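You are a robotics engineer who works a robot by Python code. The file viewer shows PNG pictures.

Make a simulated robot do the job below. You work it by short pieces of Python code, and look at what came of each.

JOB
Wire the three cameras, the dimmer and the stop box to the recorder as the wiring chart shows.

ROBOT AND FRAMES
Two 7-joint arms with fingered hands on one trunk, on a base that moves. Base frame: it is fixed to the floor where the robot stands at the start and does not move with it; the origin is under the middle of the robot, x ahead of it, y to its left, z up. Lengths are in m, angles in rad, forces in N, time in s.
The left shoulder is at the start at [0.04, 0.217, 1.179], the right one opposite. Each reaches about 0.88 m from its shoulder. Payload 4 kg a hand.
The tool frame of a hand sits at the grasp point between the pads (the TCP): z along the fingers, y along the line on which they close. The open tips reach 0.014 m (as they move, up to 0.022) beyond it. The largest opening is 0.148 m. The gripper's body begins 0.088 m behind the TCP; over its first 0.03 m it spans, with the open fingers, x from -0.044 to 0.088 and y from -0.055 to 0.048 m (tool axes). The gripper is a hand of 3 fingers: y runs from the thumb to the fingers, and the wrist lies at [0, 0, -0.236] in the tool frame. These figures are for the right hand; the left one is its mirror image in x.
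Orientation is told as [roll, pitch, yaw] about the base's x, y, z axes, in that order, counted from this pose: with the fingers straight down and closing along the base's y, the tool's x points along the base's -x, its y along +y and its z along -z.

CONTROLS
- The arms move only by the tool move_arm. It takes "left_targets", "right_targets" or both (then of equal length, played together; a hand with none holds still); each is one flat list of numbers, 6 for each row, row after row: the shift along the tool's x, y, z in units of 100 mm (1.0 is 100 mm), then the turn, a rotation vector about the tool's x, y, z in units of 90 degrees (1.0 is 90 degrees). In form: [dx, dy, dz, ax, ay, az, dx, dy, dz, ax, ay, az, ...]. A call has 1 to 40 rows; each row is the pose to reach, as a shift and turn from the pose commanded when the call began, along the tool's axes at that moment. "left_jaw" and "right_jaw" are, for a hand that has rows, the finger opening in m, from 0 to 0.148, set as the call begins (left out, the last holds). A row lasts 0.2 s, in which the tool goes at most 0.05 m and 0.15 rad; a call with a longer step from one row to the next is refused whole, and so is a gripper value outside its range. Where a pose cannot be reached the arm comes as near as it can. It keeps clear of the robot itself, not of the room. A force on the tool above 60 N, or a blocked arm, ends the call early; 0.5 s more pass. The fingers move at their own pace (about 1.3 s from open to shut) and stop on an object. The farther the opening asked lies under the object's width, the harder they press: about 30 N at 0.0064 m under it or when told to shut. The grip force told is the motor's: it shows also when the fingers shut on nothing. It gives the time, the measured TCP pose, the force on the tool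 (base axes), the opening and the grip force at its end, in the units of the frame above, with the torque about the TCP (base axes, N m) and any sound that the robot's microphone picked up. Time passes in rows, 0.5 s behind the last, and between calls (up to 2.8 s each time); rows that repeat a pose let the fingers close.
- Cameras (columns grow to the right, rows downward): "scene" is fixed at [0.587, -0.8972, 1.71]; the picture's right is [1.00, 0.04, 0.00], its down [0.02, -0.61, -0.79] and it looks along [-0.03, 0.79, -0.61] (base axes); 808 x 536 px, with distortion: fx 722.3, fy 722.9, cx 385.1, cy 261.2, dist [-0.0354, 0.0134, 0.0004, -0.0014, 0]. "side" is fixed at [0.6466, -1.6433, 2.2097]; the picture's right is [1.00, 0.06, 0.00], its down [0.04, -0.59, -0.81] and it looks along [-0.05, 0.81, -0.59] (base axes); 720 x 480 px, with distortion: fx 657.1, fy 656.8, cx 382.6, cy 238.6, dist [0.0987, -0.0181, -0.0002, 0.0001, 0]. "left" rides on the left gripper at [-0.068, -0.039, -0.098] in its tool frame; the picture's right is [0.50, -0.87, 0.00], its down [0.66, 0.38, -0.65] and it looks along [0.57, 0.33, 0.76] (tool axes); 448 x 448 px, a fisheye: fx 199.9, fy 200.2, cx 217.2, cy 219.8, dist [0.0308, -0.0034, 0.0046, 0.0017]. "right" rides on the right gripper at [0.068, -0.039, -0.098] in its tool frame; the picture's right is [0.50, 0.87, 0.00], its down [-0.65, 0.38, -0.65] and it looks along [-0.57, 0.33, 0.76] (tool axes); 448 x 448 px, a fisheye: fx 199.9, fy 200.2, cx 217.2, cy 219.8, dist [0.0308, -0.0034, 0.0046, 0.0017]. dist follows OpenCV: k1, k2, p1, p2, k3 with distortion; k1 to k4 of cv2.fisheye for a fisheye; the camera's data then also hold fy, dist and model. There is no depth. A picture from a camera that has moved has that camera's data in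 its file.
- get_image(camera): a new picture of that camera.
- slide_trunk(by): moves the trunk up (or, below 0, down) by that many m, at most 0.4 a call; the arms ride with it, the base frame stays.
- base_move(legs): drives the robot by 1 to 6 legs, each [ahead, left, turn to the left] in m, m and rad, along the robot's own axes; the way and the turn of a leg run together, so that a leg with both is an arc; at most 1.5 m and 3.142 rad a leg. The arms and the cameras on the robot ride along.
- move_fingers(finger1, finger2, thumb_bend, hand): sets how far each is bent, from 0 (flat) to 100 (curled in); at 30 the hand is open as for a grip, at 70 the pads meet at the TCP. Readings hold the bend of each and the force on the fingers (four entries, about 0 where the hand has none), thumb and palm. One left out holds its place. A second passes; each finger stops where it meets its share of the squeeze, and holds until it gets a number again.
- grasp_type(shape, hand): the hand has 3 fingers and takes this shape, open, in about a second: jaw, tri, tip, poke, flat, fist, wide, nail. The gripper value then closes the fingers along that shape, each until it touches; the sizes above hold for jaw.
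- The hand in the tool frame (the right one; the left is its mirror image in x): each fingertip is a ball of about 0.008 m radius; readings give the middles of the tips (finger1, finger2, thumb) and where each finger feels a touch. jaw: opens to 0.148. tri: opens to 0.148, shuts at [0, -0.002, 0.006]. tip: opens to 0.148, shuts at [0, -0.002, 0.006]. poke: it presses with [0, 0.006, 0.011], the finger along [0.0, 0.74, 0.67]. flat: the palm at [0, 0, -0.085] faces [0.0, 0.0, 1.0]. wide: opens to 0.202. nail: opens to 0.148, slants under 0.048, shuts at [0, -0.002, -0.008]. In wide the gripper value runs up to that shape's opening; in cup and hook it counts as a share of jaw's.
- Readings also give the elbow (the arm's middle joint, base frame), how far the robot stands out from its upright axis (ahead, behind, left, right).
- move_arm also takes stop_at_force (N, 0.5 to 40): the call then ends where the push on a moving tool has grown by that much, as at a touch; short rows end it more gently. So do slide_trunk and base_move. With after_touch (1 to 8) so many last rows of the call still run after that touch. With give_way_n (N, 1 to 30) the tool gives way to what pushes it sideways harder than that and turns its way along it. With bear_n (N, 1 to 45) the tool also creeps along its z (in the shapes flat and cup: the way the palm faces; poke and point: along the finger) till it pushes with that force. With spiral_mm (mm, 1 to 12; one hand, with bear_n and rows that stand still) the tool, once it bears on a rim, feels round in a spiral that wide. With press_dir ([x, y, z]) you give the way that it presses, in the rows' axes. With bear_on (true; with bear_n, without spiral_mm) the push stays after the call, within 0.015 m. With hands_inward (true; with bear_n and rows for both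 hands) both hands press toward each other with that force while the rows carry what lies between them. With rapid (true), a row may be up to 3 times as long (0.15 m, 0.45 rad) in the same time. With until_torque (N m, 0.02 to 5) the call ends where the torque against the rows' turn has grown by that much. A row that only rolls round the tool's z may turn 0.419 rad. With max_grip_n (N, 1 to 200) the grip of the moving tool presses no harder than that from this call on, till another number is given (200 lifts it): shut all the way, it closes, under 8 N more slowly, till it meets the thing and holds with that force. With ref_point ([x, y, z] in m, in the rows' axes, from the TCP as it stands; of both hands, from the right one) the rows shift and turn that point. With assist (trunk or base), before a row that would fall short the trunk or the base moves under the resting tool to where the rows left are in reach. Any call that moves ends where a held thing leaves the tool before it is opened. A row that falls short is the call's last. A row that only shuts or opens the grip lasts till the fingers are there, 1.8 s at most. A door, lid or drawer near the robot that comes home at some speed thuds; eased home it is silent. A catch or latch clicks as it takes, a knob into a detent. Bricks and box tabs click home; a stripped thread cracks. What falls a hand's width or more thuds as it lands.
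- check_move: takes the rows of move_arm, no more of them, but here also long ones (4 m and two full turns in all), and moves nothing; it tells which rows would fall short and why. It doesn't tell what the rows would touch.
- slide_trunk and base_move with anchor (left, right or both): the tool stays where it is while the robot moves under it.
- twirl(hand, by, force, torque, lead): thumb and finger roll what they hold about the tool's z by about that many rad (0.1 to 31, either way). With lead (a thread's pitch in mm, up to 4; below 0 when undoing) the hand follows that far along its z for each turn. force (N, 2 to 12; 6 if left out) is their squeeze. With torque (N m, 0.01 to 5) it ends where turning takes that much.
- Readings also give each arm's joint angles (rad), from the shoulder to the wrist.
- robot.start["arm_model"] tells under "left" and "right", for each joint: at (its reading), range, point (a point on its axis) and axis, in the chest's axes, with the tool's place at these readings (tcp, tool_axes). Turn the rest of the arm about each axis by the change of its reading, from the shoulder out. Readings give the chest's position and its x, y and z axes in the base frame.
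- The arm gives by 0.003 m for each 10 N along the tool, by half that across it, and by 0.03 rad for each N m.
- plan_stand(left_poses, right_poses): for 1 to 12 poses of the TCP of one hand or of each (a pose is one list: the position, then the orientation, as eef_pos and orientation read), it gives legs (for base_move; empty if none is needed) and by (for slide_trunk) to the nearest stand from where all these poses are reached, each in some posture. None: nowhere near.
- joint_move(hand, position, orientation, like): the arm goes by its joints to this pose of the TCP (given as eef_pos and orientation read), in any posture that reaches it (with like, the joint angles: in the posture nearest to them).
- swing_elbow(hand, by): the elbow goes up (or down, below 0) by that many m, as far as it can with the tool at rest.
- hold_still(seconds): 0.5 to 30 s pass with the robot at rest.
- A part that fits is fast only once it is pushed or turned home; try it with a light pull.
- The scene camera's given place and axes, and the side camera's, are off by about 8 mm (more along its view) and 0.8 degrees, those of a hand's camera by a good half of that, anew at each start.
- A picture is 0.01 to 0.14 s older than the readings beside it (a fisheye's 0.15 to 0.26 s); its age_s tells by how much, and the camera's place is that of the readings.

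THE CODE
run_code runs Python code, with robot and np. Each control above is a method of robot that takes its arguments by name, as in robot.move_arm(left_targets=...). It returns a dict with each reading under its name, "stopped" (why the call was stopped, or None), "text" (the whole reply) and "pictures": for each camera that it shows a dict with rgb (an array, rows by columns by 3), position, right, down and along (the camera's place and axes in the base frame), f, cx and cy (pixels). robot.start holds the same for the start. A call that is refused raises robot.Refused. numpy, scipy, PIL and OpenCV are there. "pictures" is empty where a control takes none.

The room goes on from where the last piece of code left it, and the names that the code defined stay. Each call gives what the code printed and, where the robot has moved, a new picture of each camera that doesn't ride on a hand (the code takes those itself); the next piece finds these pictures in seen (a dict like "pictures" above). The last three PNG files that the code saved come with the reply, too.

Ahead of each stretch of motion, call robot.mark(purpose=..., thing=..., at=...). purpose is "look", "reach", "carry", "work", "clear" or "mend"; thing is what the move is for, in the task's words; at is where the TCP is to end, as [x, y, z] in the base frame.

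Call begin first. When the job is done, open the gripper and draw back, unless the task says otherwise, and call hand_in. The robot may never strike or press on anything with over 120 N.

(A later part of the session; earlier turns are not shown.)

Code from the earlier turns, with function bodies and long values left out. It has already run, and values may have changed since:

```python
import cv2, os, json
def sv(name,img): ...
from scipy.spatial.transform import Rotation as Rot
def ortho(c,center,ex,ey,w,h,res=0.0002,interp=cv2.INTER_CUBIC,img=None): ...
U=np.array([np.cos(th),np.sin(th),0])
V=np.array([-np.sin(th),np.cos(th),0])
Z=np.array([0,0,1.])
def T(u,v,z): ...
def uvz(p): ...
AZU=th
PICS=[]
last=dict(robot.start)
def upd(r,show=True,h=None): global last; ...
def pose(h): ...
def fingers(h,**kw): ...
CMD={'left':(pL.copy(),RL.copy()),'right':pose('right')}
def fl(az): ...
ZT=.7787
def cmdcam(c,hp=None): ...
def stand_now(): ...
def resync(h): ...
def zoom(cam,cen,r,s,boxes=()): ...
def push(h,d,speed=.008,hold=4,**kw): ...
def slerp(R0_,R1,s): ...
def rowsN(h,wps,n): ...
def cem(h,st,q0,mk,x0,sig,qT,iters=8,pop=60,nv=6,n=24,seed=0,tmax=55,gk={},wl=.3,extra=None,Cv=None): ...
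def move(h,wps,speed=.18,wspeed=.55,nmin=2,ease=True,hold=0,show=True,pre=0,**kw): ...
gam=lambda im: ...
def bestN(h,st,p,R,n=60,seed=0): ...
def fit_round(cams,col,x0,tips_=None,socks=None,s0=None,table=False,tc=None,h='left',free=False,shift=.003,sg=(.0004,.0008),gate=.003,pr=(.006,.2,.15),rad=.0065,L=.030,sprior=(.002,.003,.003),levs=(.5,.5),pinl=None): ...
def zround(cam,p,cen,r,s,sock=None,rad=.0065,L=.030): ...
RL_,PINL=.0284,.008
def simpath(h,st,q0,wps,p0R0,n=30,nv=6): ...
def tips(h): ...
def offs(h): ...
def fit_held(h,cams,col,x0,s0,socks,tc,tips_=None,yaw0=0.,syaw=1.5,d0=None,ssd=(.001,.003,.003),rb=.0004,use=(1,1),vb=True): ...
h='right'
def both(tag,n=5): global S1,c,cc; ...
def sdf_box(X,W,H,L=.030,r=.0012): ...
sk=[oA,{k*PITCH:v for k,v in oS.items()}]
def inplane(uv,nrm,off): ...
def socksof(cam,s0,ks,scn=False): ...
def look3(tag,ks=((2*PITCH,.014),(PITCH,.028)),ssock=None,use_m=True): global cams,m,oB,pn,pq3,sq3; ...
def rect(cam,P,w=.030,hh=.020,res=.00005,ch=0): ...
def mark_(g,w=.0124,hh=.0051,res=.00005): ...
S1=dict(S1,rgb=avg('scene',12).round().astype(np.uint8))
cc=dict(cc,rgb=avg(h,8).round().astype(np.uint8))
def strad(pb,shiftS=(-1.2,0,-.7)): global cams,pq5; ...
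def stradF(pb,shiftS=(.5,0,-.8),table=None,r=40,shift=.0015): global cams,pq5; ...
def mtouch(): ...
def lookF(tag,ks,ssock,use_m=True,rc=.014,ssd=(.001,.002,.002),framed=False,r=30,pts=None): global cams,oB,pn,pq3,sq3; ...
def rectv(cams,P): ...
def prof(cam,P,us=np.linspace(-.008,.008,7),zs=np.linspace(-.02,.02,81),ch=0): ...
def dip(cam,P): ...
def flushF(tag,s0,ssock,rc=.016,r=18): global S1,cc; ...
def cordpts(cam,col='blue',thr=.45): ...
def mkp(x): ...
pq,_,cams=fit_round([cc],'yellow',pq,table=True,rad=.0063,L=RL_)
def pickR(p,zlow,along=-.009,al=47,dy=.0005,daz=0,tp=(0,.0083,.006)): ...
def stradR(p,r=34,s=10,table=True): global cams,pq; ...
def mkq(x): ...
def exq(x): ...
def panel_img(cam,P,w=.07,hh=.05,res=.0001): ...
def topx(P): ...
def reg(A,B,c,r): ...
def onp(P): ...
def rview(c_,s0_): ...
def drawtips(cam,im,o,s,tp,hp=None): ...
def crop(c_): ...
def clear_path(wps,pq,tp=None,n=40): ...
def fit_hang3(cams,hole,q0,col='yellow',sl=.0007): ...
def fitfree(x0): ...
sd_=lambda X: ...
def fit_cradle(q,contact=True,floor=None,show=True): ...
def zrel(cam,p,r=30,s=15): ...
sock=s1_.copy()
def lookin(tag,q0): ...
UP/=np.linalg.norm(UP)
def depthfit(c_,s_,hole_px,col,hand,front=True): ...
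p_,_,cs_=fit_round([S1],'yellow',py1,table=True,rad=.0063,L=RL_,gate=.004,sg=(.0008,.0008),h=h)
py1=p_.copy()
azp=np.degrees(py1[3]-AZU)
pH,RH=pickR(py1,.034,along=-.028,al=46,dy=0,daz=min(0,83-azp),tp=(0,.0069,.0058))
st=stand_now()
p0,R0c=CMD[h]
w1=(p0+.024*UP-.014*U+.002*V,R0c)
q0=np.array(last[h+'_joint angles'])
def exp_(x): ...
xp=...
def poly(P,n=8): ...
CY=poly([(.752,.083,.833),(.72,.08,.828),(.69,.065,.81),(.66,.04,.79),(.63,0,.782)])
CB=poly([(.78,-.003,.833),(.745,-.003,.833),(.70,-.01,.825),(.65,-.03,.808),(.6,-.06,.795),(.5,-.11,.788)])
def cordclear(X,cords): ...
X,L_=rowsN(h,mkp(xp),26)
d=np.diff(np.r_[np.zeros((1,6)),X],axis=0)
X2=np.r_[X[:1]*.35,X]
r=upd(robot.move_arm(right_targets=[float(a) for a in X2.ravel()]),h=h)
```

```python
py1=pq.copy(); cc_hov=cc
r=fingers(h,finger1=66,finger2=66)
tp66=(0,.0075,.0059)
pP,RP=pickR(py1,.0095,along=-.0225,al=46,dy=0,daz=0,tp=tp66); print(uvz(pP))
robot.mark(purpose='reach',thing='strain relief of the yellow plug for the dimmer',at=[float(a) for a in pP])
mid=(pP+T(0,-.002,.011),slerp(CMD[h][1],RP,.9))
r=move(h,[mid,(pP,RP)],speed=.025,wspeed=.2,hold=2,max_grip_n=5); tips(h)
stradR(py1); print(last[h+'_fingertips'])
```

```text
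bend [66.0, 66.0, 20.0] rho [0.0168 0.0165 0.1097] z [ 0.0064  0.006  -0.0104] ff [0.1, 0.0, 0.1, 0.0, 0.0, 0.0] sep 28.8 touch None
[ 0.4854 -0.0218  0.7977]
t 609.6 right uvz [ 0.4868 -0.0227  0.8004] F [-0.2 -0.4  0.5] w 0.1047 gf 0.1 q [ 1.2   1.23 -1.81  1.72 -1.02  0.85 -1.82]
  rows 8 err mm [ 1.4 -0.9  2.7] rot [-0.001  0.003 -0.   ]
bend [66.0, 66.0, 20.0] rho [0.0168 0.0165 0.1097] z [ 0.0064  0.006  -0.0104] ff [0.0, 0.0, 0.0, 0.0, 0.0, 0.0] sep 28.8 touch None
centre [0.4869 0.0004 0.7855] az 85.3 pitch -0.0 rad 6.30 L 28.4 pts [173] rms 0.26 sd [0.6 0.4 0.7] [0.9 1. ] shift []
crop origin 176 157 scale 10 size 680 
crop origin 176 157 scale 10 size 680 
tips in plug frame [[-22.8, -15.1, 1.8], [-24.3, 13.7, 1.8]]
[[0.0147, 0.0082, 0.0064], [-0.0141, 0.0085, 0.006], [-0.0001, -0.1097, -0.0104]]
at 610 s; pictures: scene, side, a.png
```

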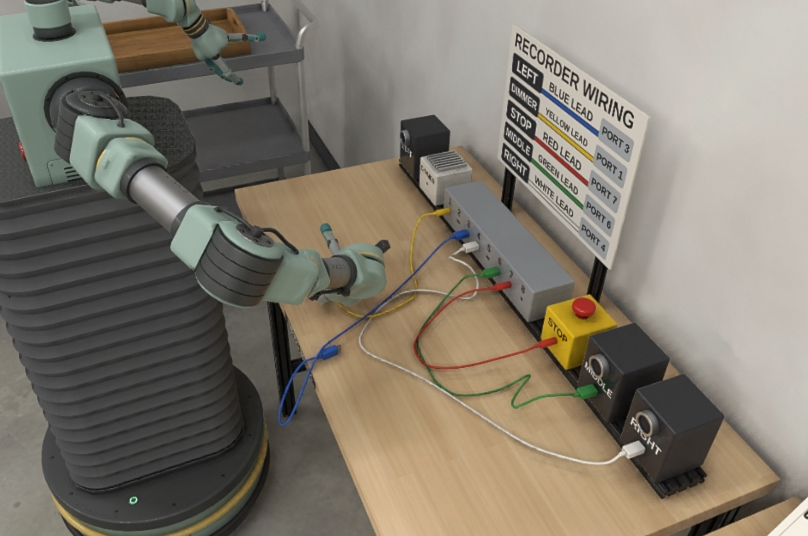

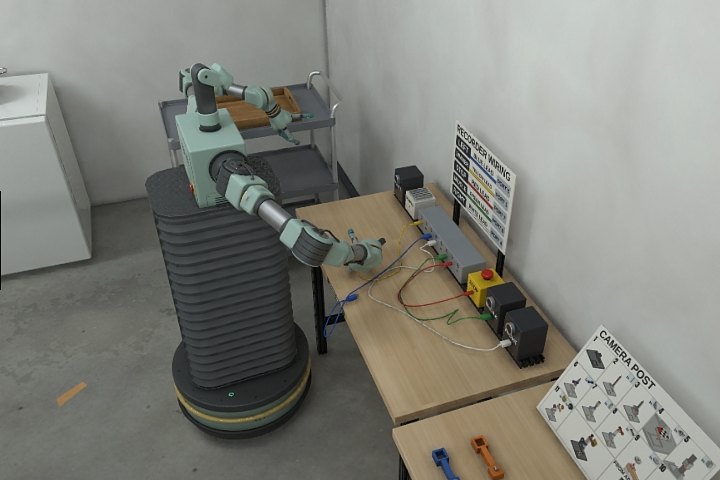

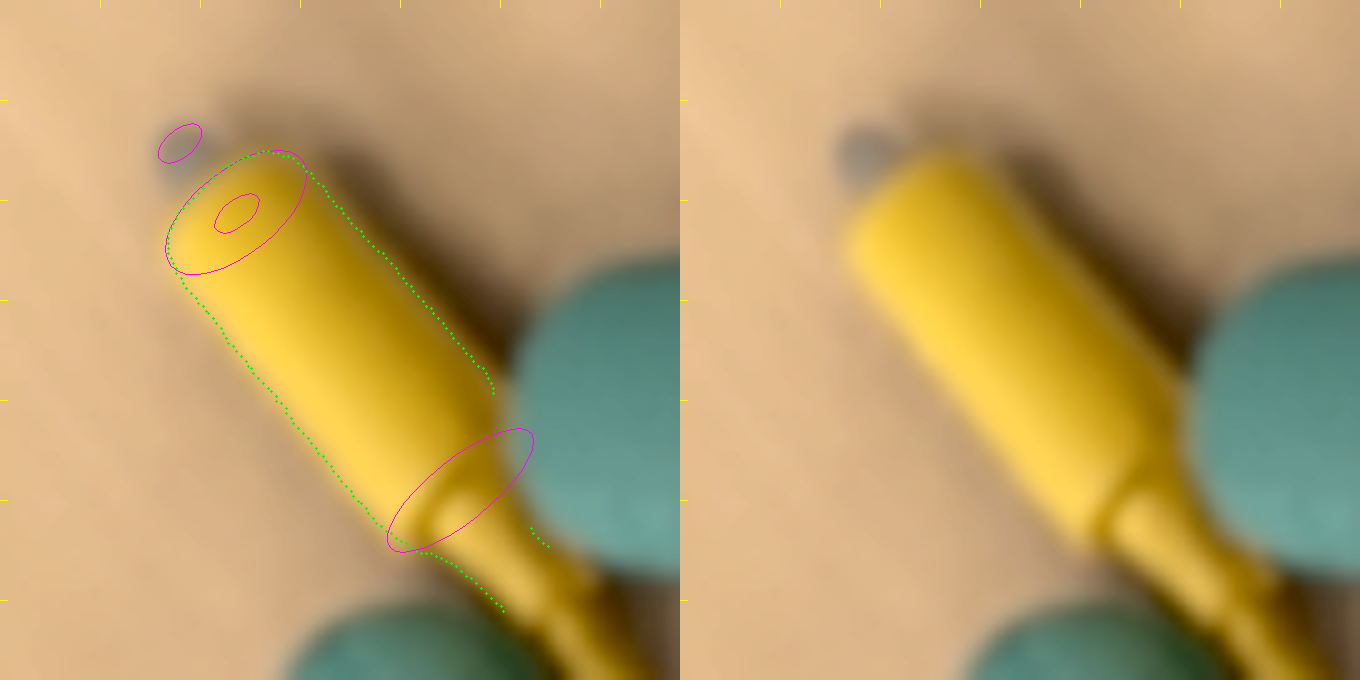

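```python
py1=pq.copy()
r=fingers(h,finger1=67,finger2=67); print(last[h+'_fingertips'])
f_,l_=fl(py1[3]); d=uvz(f_*.6+l_*.5)+[0,0,-1.7]
r=push(h,d,speed=.006,hold=3); print('mean',uvz(last[h+'_mean force']))
stradR(py1)
```

```text
bend [67.0, 67.0, 20.0] rho [0.015  0.0137 0.1097] z [ 0.0057  0.0065 -0.0104] ff [0.1, 0.1, 0.0, 0.1, 0.1, 0.0] sep 25.0 touch None
[[0.0131, 0.0074, 0.0057], [-0.0119, 0.0067, 0.0065], [-0.0001, -0.1097, -0.0104]]
t 611.6 right uvz [ 0.4853 -0.0226  0.7995] F [-0.5 -0.4  0. ] w 0.1037 gf 0.2 q [ 1.19  1.23 -1.81  1.72 -1.02  0.85 -1.82]
  rows 5 err mm [ 0.4 -1.5  3.5] rot [-0.001  0.003 -0.   ]
bend [67.0, 67.0, 20.0] rho [0.015  0.0137 0.1097] z [ 0.0057  0.0065 -0.0104] ff [0.1, 0.0, 0.0, 0.0, 0.1, 0.0] sep 25.0 touch None
torque [-0.052  0.055 -0.02 ] [[0.0131, 0.0074, 0.0057], [-0.0119, 0.0067, 0.0065], [-0.0001, -0.1097, -0.0104]]
mean [0.2323 0.1824 0.03  ]
centre [0.487  0.0002 0.7854] az 85.6 pitch 0.0 rad 6.30 L 28.4 pts [157] rms 0.24 sd [0.6 0.4 0.7] [1.  0.9] shift []
crop origin 176 157 scale 10 size 680 
crop origin 176 157 scale 10 size 680 
tips in plug frame [[-22.1, -12.7, 1.3], [-21.7, 12.3, 1.3]]
at 612 s; pictures: scene, side, a.png
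```

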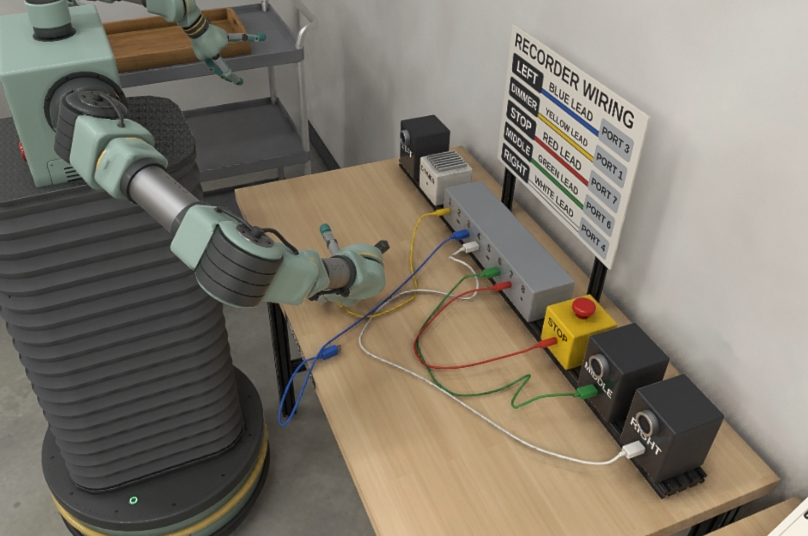

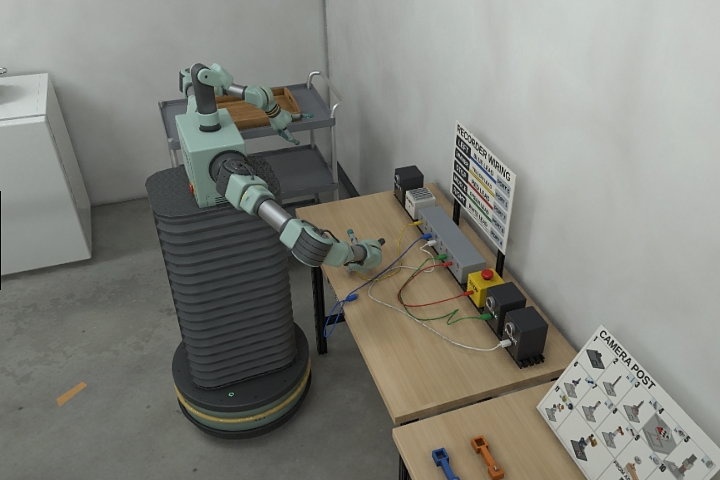

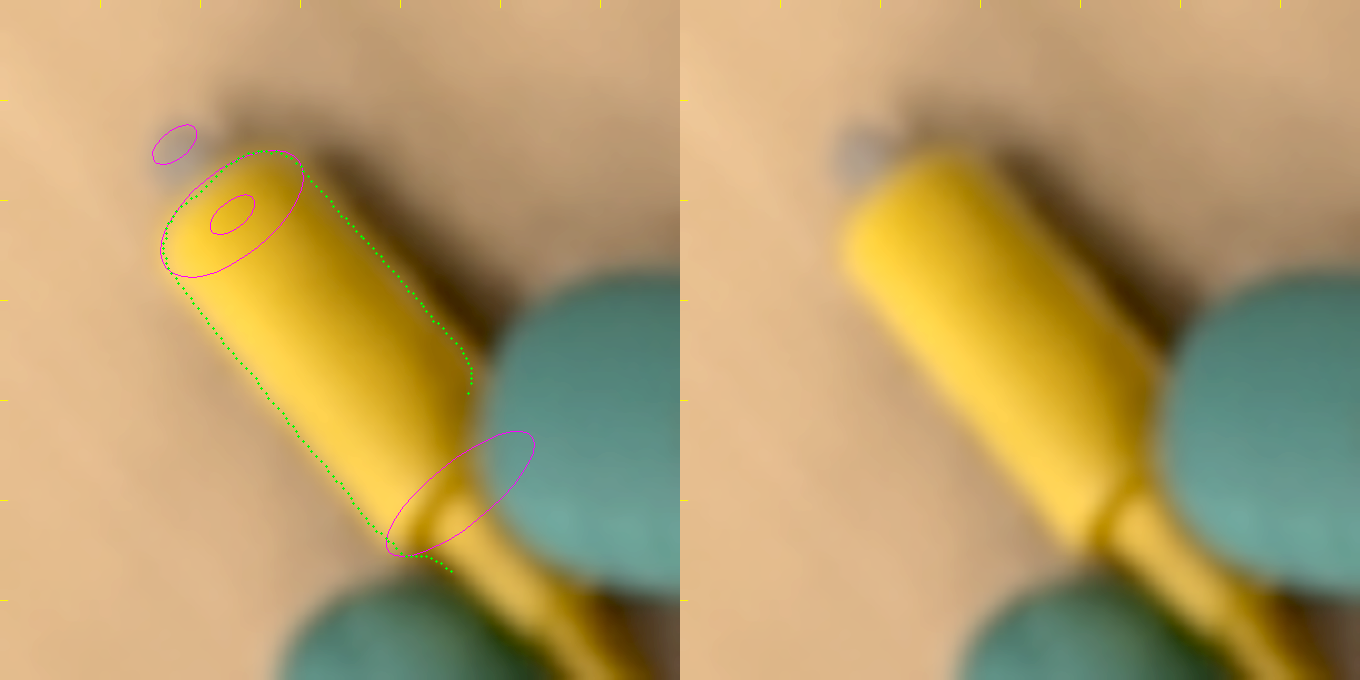

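```python
r=push(h,[0,0,-1.3],speed=.005,hold=3); print('mean',uvz(last[h+'_mean force']))
```

```text
t 612.7 right uvz [ 0.4849 -0.0222  0.7979] F [ 0.2 -0.3  3.2] w 0.103 gf 1.2 q [ 1.19  1.23 -1.81  1.72 -1.02  0.84 -1.82]
  rows 5 err mm [-0.1 -1.   3.2] rot [-0.     0.001 -0.   ]
bend [67.0, 67.0, 20.0] rho [0.0136 0.0137 0.1097] z [ 0.0064  0.0065 -0.0104] ff [1.6, 1.2, 0.0, 0.1, 0.0, 0.0] sep 24.0 touch [[0.0103, 0.0113, 0.0143], [-0.0093, 0.0111, 0.0136], None]
torque [-0.026 -0.01   0.02 ] [[0.0121, 0.0061, 0.0064], [-0.0119, 0.0067, 0.0065], [-0.0001, -0.1097, -0.0104]]
mean [ 0.2281 -0.6777  1.52  ]
at 613 s; pictures: scene, side
```

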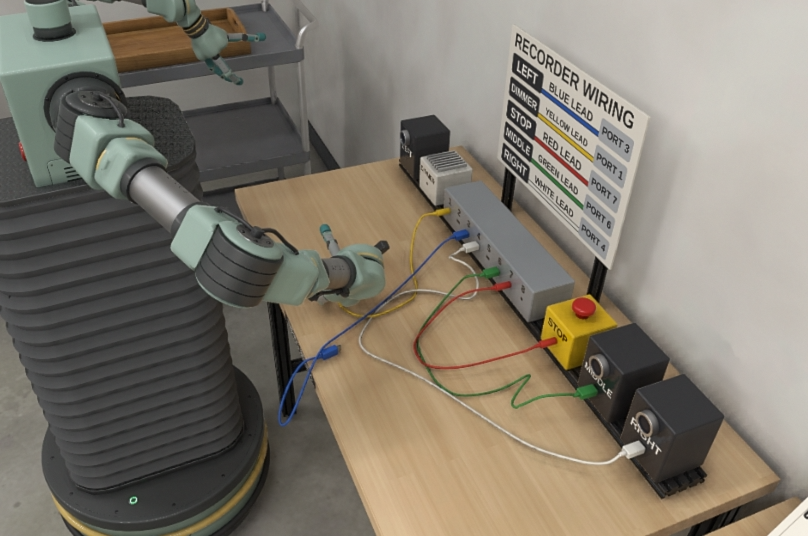

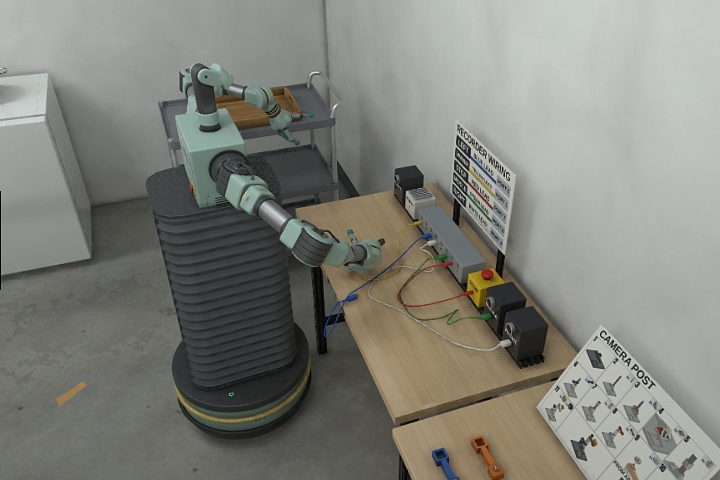

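```python
r=push(h,[0,0,.3],speed=.005,hold=0,max_grip_n=14,show=False)
r=fingers(h,finger1=71,finger2=71); offs(h)
both('y1pinch',6); print(last[h+'_fingertips'])
sv('a.png',gam(zoom(cc,py1[:3],40,11)))
```

```text
bend [67.0, 67.0, 20.0] rho [0.0143 0.0137 0.1097] z [ 0.0063  0.0065 -0.0104] ff [1.4, 1.4, 0.0, 0.0, 0.1, 0.0] sep 24.4 touch [[0.0113, 0.0117, 0.0133], [-0.0091, 0.0112, 0.0136], None]
torque [ 0.024 -0.021  0.01 ] [[0.0125, 0.0069, 0.0063], [-0.0119, 0.0067, 0.0065], [-0.0001, -0.1097, -0.0104]]
bend [71.0, 67.0, 20.0] rho [0.0066 0.0126 0.1097] z [ 0.005   0.0072 -0.0104] ff [3.6, 5.4, 0.0, 0.1, 0.0, 0.0] sep 17.9 touch [[-0.0002, 0.0048, 0.0085], [-0.0062, 0.0062, 0.0104], None]
tips [[6.2, 2.3, 5.0], [-11.3, 5.5, 7.2]] touch-centre [-0.6  1.6  3.4] below axis 3.5 F [-0.5 -0.3  1.5]
[[0.0062, 0.0023, 0.005], [-0.0113, 0.0055, 0.0072], [-0.0001, -0.1097, -0.0104]]
crop origin 168 152 scale 11 size 880
at 615 s; pictures: scene, side, a.png
```

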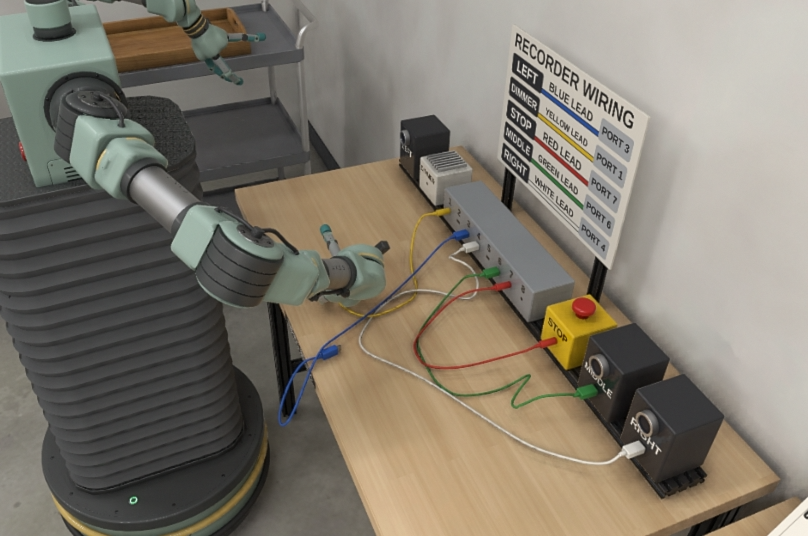

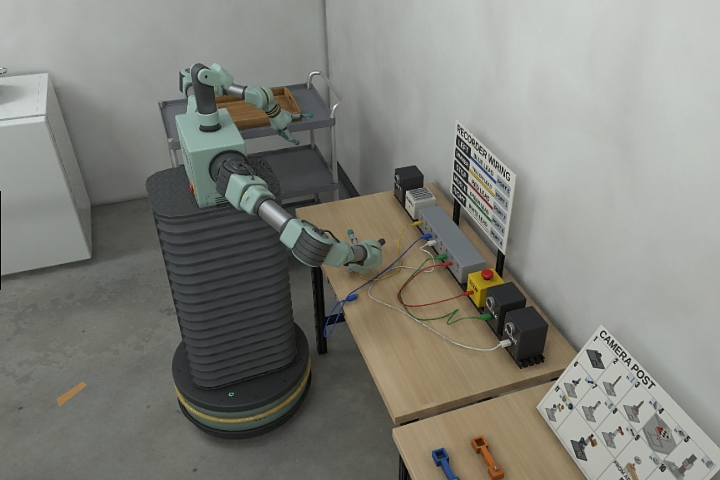

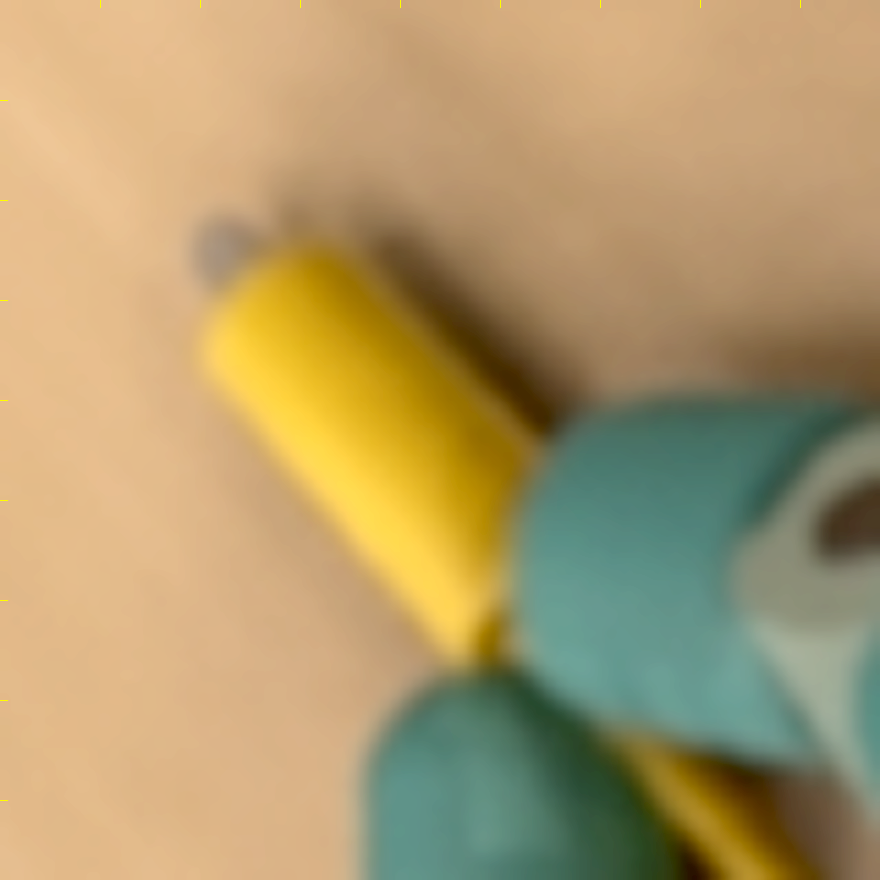

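```python
robot.mark(purpose='carry',thing='yellow lead, plug for the dimmer',at=[float(a) for a in T(.72,.2,.84)])
r=push(h,[0,0,7],speed=.008,hold=3); offs(h)
if r['stopped']: resync(h)
both('y1lift',6); sv('a.png',gam(zoom(cc,py1[:3],40,11)))
```

```text
t 616.5 right uvz [ 0.4852 -0.0226  0.8026] F [ 0.2  0.5 -0.4] w 0.0989 gf 0.1 q [ 1.2   1.24 -1.81  1.73 -1.03  0.85 -1.81]
STOPPED: stopped in row 6 (right hand): the held thing left the tool; the commanded pose is now the measured one
  rows 8 err mm [ 0.3 -1.5  0.6] rot [-0.001  0.003 -0.   ]
bend [71.0, 69.0, 20.0] rho [0.0066 0.0098 0.1097] z [ 0.005   0.0058 -0.0104] ff [0.0, 0.0, 0.0, 0.1, 0.0, 0.0] sep 14.1 touch None
torque [0.017 0.014 0.02 ] [[0.0062, 0.0023, 0.005], [-0.0072, 0.0067, 0.0058], [-0.0001, -0.1097, -0.0104]]
touch [None, None]
crop origin 174 149 scale 11 size 880
at 617 s; pictures: scene, side, a.png
```

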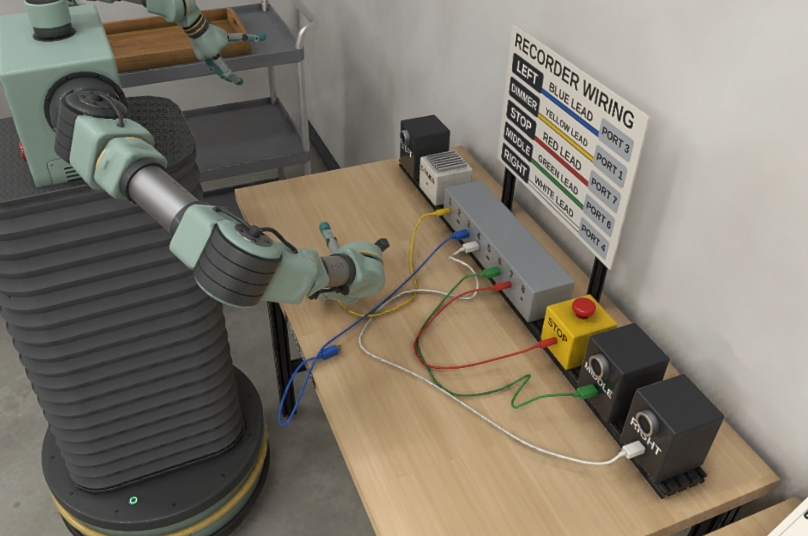

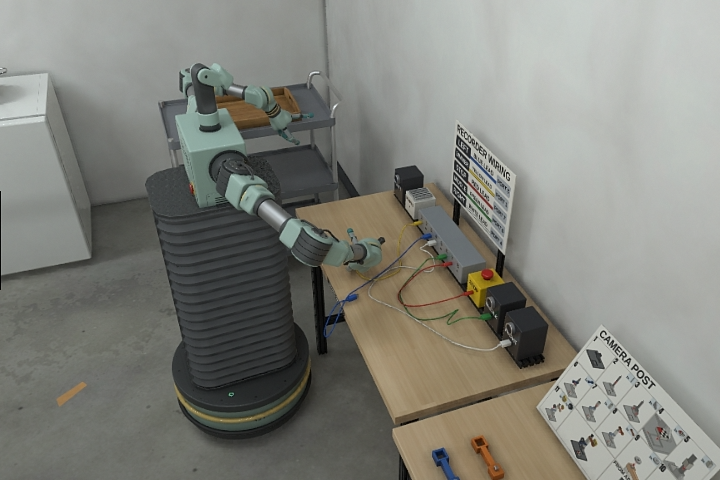

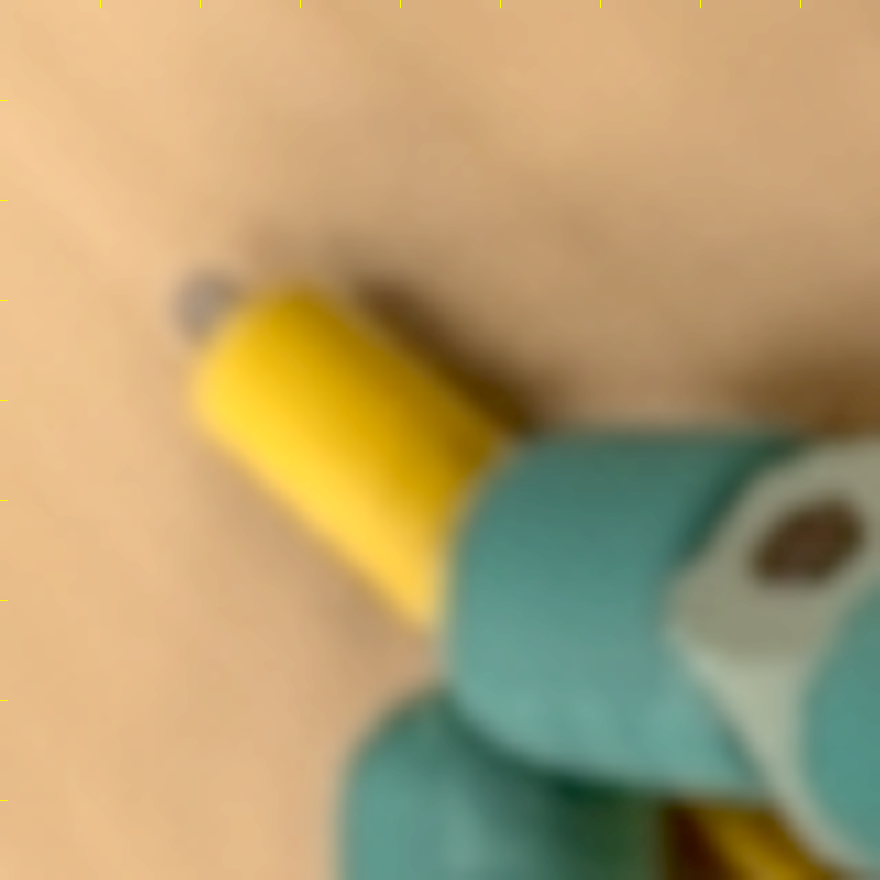

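```python
import itertools
def tv(cam,c0,w=.44,hh=.44,z=.7812,res=.0005):
    im=gam(ortho(cam,T(c0[0],c0[1],z),-V,-U,w,hh,res)).copy(); H_,W_=im.shape[:2]
    for u in np.arange(np.ceil((c0[0]-hh/2)/.05)*.05,c0[0]+hh/2,.05):
        y=int((c0[0]-u)/res+H_/2); cv2.line(im,(0,y),(12,y),(255,0,0),1); cv2.putText(im,'%.2f'%u,(14,y+4),0,.45,(255,0,0),1)
        for v in np.arange(np.ceil((c0[1]-w/2)/.05)*.05,c0[1]+w/2,.05): cv2.drawMarker(im,(int((c0[1]-v)/res+W_/2),y),(255,0,0),0,6,1)
    for v in np.arange(np.ceil((c0[1]-w/2)/.05)*.05,c0[1]+w/2,.05):
        x=int((c0[1]-v)/res+W_/2); cv2.putText(im,'%.2f'%v,(x-15,14),0,.45,(255,0,0),1)
    return im
sv('a.png',np.hstack([tv(S1,(.6,0)),tv(cc,(.6,0))]))
c_=cmdcam([p_ for p_ in PICS if p_['tag']=='y2pull'][-1]); sv('b.png',tv(c_,(.6,0)))
```

```text
at 617 s; pictures: a.png, b.png
```

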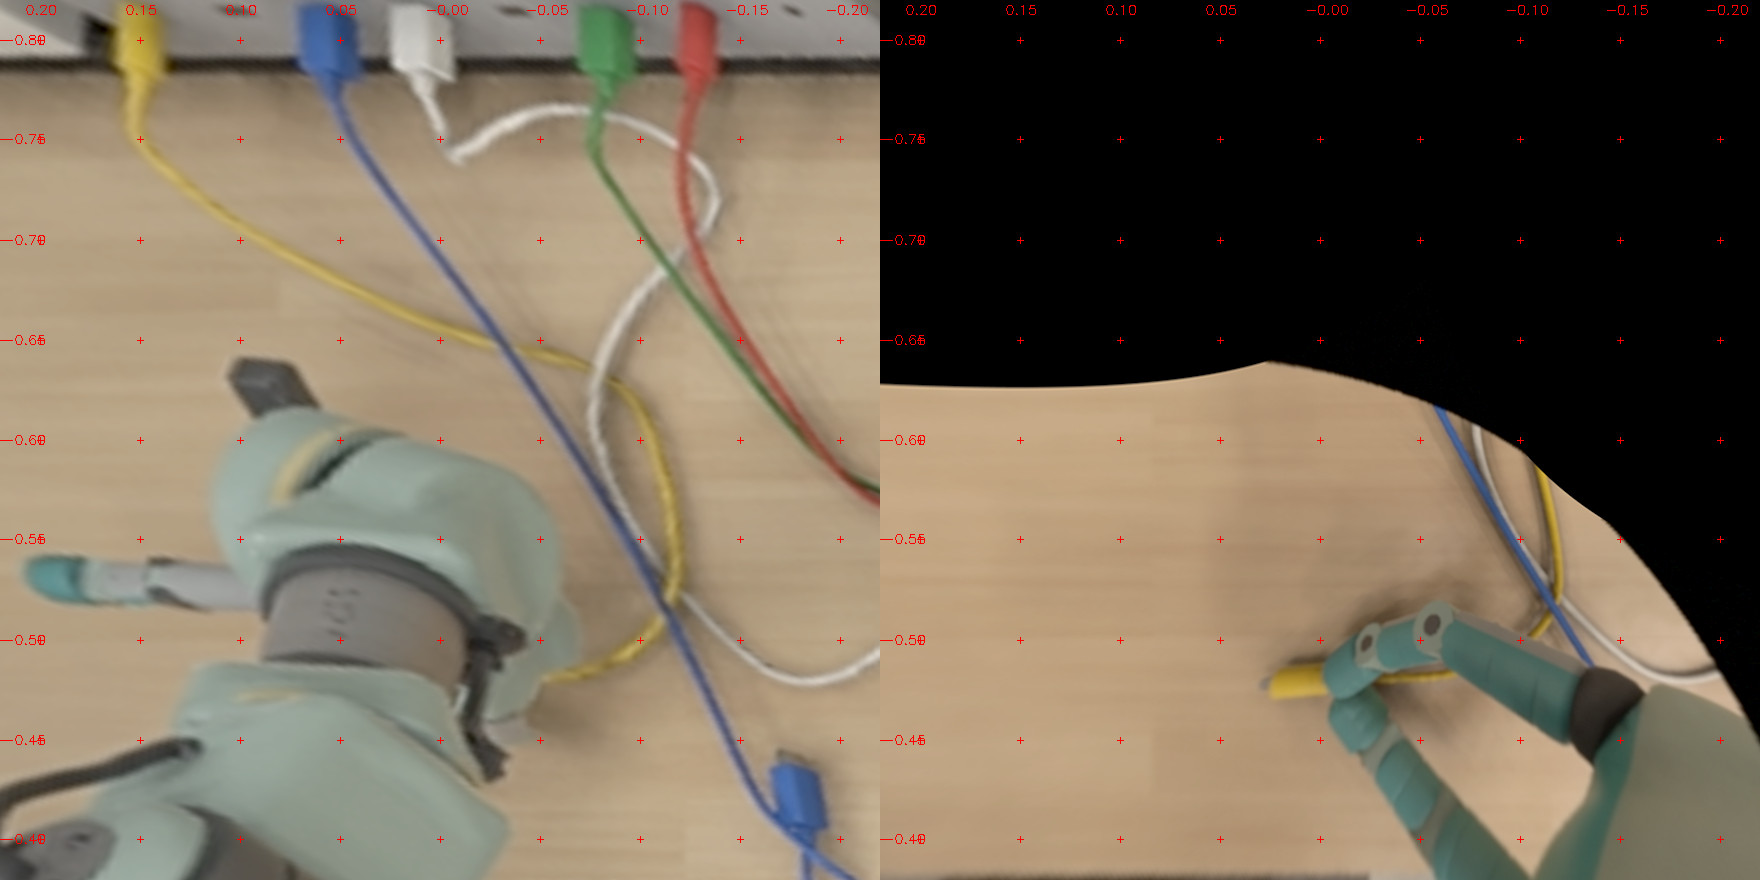

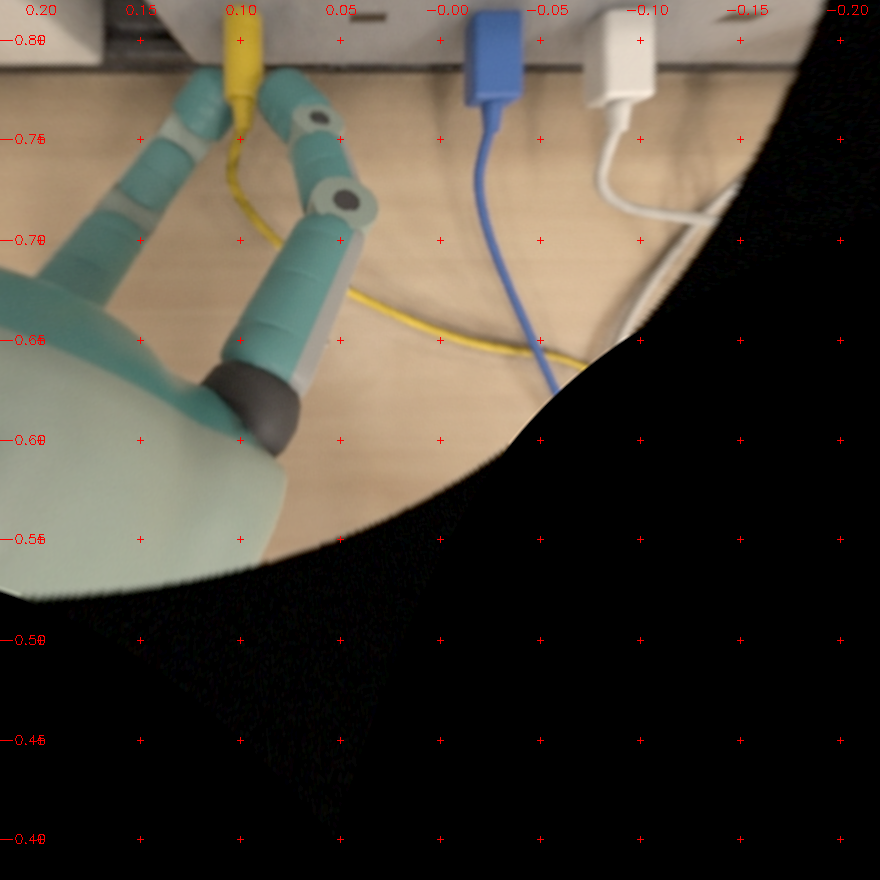

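```python
stradR(py1); py1=pq.copy()
pP,RP=pickR(py1,.7870-ZT,along=-.0085,al=52,dy=0,daz=0,tp=(0,.0085,.006)); print(uvz(pP),uvz(CMD[h][0]))
robot.mark(purpose='mend',thing='yellow plug for the dimmer: take it by its body',at=[float(a) for a in pP])
r=fingers(h,finger1=65,finger2=65)
f_,l_=fl(py1[3]); mid=(pP+.0045*Z-.003*f_,slerp(CMD[h][1],RP,.85))
r=move(h,[mid,(pP,RP)],speed=.018,wspeed=.2,hold=2,max_grip_n=5); tips(h)
stradR(py1); print(last[h+'_fingertips'])
```

```text
centre [0.4825 0.0026 0.7855] az 94.2 pitch 0.1 rad 6.30 L 28.4 pts [119] rms 0.30 sd [0.8 0.5 0.9] [1.2 1. ] shift []
crop origin 175 158 scale 10 size 680 
crop origin 175 158 scale 10 size 680 
tips in plug frame [[-24.3, -6.6, 11.7], [-25.1, 7.0, 8.0]]
[ 0.4831 -0.0053  0.7974] [ 0.4846 -0.0228  0.8024]
bend [66.0, 65.0, 20.0] rho [0.017  0.0176 0.1097] z [ 0.0052  0.0056 -0.0104] ff [0.0, 0.0, 0.0, 0.1, 0.0, 0.0] sep 30.2 touch None
t 619.5 right uvz [ 0.484  -0.0049  0.7992] F [-1.2 -0.1  4.6] w 0.1049 gf 2.0 q [ 1.13  1.16 -1.75  1.61 -0.92  1.01 -2.08]
  rows 8 err mm [0.9 0.5 1.8] rot [-0.002  0.003 -0.002]
bend [66.0, 65.0, 20.0] rho [0.0172 0.0175 0.1097] z [ 0.005   0.0061 -0.0104] ff [2.2, 2.7, 0.0, 0.0, 0.0, 0.1] sep 31.0 touch [[0.0173, 0.0147, 0.0108], [-0.0173, 0.0151, 0.0114], None]
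centre [0.4833 0.0021 0.7873] az 94.7 pitch 0.0 rad 6.30 L 28.4 pts [148] rms 0.35 sd [0.8 0.3 0.9] [0.8 1. ] shift []
crop origin 189 173 scale 10 size 680 
crop origin 189 173 scale 10 size 680 
tips in plug frame [[-8.4, -14.5, 0.8], [-7.2, 16.5, 0.3]]
[[0.0153, 0.0079, 0.005], [-0.0157, 0.0077, 0.0061], [-0.0001, -0.1097, -0.0104]]
at 620 s; pictures: scene, side, a.png
```

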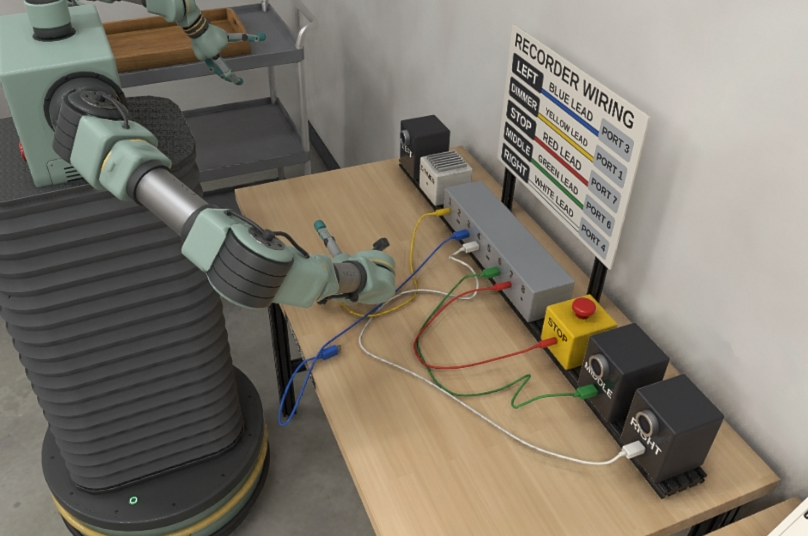

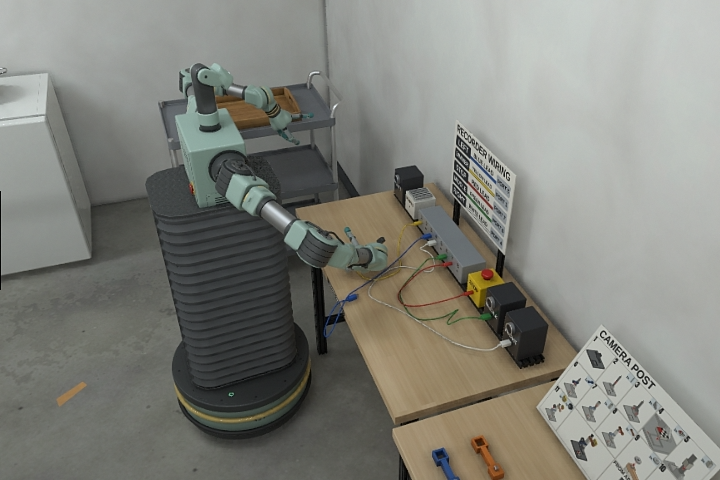

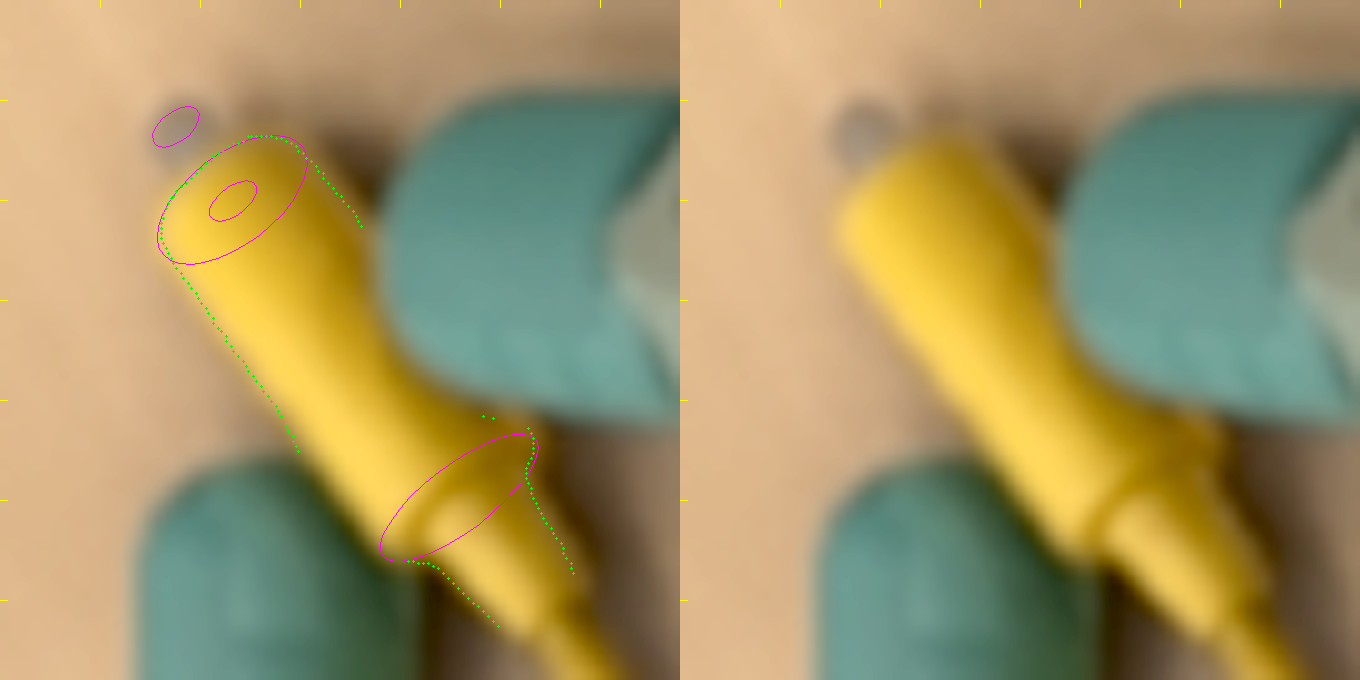

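```python
py1=pq.copy(); f_,l_=fl(py1[3])
r=push(h,uvz(-l_*.7-f_*.8)+[0,0,1.9],speed=.006,hold=2)
if r['stopped']: resync(h)
print(last[h+'_finger forces'])
```

```text
t 621.0 right uvz [ 0.4844 -0.0052  0.7996] F [0.1 0.2 0.8] w 0.1052 gf 0.1 q [ 1.13  1.16 -1.75  1.61 -0.92  1.01 -2.07]
STOPPED: stopped in row 4 (right hand): the held thing left the tool; the commanded pose is now the measured one
  rows 4 err mm [0.5 0.8 0.3] rot [-0.002  0.001 -0.001]
bend [65.0, 65.0, 20.0] rho [0.0164 0.0175 0.1097] z [ 0.0064  0.0061 -0.0104] ff [0.2, 0.2, 0.0, 0.0, 0.0, 0.0] sep 29.7 touch None
torque [-0.021 -0.024  0.01 ] [[0.014, 0.0086, 0.0064], [-0.0157, 0.0077, 0.0061], [-0.0001, -0.1097, -0.0104]]
[0.2, 0.2, 0.0, 0.0, 0.0, 0.0]
at 621 s; pictures: scene, side
```

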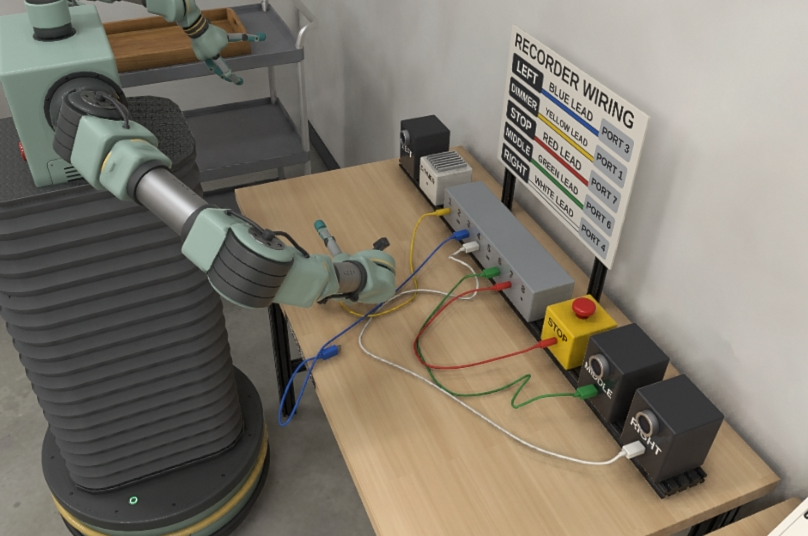

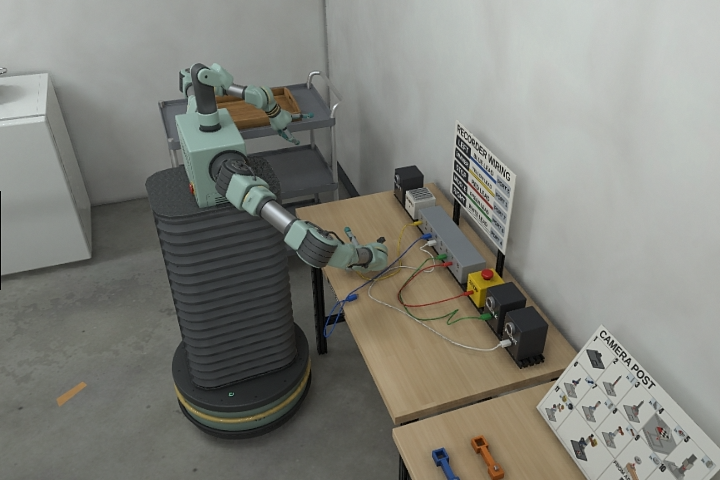

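```python
r=fingers(h,finger1=69,finger2=69); offs(h)
```

```text
bend [66.0, 66.0, 20.0] rho [0.0151 0.0154 0.1097] z [ 0.0073  0.0072 -0.0104] ff [1.2, 1.7, 0.1, 0.0, 0.0, 0.0] sep 26.5 touch [[0.0059, 0.0088, 0.0083], [-0.0083, 0.0084, 0.008], None]
tips [[13.3, 7.1, 7.3], [-13.2, 8.0, 7.2]] touch-centre [-1.2  1.   0.9] below axis 1.4 F [ 0.6 -0.7  0.3]
at 623 s; pictures: scene, side
```

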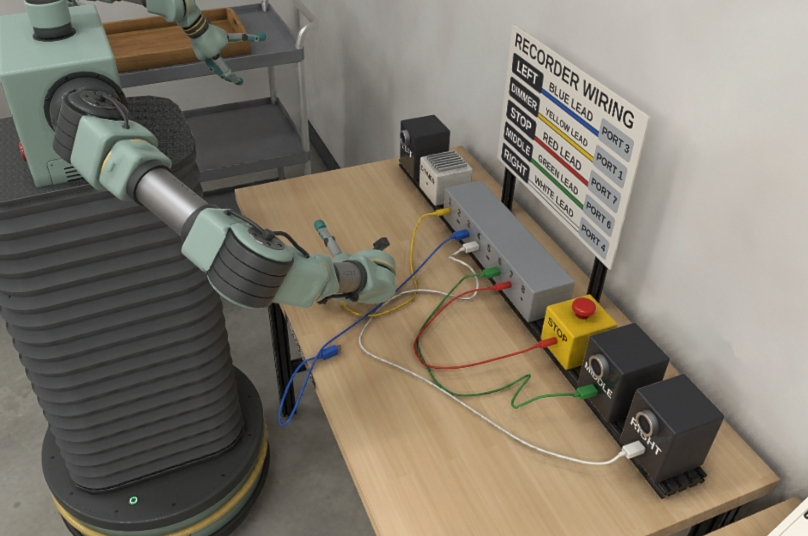

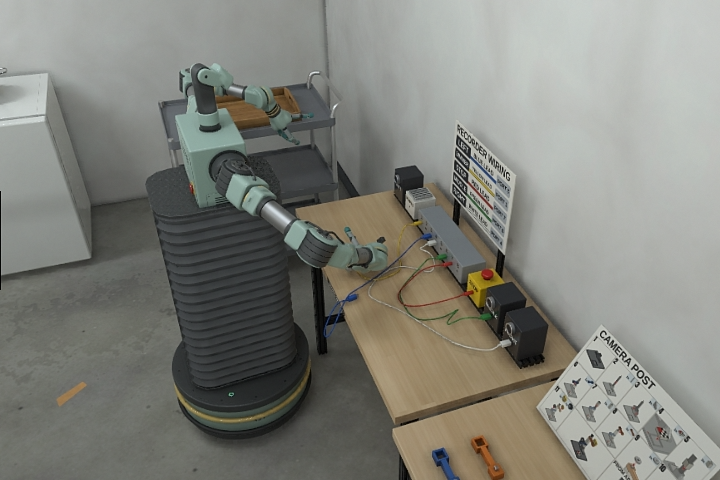

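```python
robot.mark(purpose='carry',thing='yellow lead, plug for the dimmer',at=[float(a) for a in T(.66,.02,.80)])
r=push(h,[0,0,5],speed=.008,hold=1,max_grip_n=10); offs(h)
if r['stopped']: resync(h)
else:
    r=fingers(h,finger1=69,finger2=69); offs(h)
both('y1held',6)
pt,Rt=CMD[h]; tm=pt+Rt@np.array(last[h+'_fingertips'])[:2].mean(0); f_,l_=fl(py1[3]); x0=np.r_[tm+.008*f_-.002*Z,py1[3],0]
pp,_,cs_=fit_held(h,[cc],'yellow',x0,x0[:3],None,last['right_touch'][:2],syaw=8,d0=.0018)
sv('a.png',zround(cs_[0],pp,pp[:3],45,9,rad=.0063,L=RL_))
```

```text
t 624.0 right uvz [ 0.4842 -0.0046  0.8029] F [-0.4 -0.1  0.1] w 0.1029 gf 5.4 q [ 1.14  1.17 -1.75  1.62 -0.93  1.01 -2.06]
  rows 5 err mm [ 0.3  1.8 -0.7] rot [-0.     0.     0.001]
bend [66.0, 67.0, 17.0] rho [0.0144 0.0126 0.1097] z [ 0.0074  0.0063 -0.0104] ff [5.3, 5.3, 0.0, 0.1, 0.0, 0.0] sep 24.4 touch [[0.0068, 0.0074, 0.0082], [-0.0051, 0.0073, 0.0082], None]
torque [-0.033  0.025  0.   ] [[0.0133, 0.0056, 0.0074], [-0.0111, 0.006, 0.0063], [-0.0001, -0.1097, -0.0104]]
tips [[13.3, 5.6, 7.4], [-11.1, 6.0, 6.3]] touch-centre [-0.2  1.6  1.4] below axis 2.0 F [-0.4 -0.1  0.1]
bend [66.0, 67.0, 17.0] rho [0.0139 0.0125 0.1097] z [ 0.0075  0.0072 -0.0104] ff [5.3, 5.4, 0.0, 0.0, 0.0, 0.0] sep 22.8 touch [[0.0073, 0.0074, 0.007], [-0.0049, 0.0079, 0.0077], None]
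tips [[12.4, 6.3, 7.5], [-10.4, 7.0, 7.2]] touch-centre [0.2 1.  0. ] below axis 0.7 F [-0.7  0.4 -0.2]
centre [0.4842 0.0033 0.7912] az 95.4 pitch 0.6 edge bias [0.19 0.  ] pts [103] rms 0.17 shift [] last res [-0.2  0.1 -0.2]
tip-sock [-2.  22.1 -0.4] sd [1.7 3.1 3.6] sock [0.4841 0.0033 0.7918]
crop origin 178 159 scale 9 size 810
at 625 s; pictures: scene, side, a.png
```

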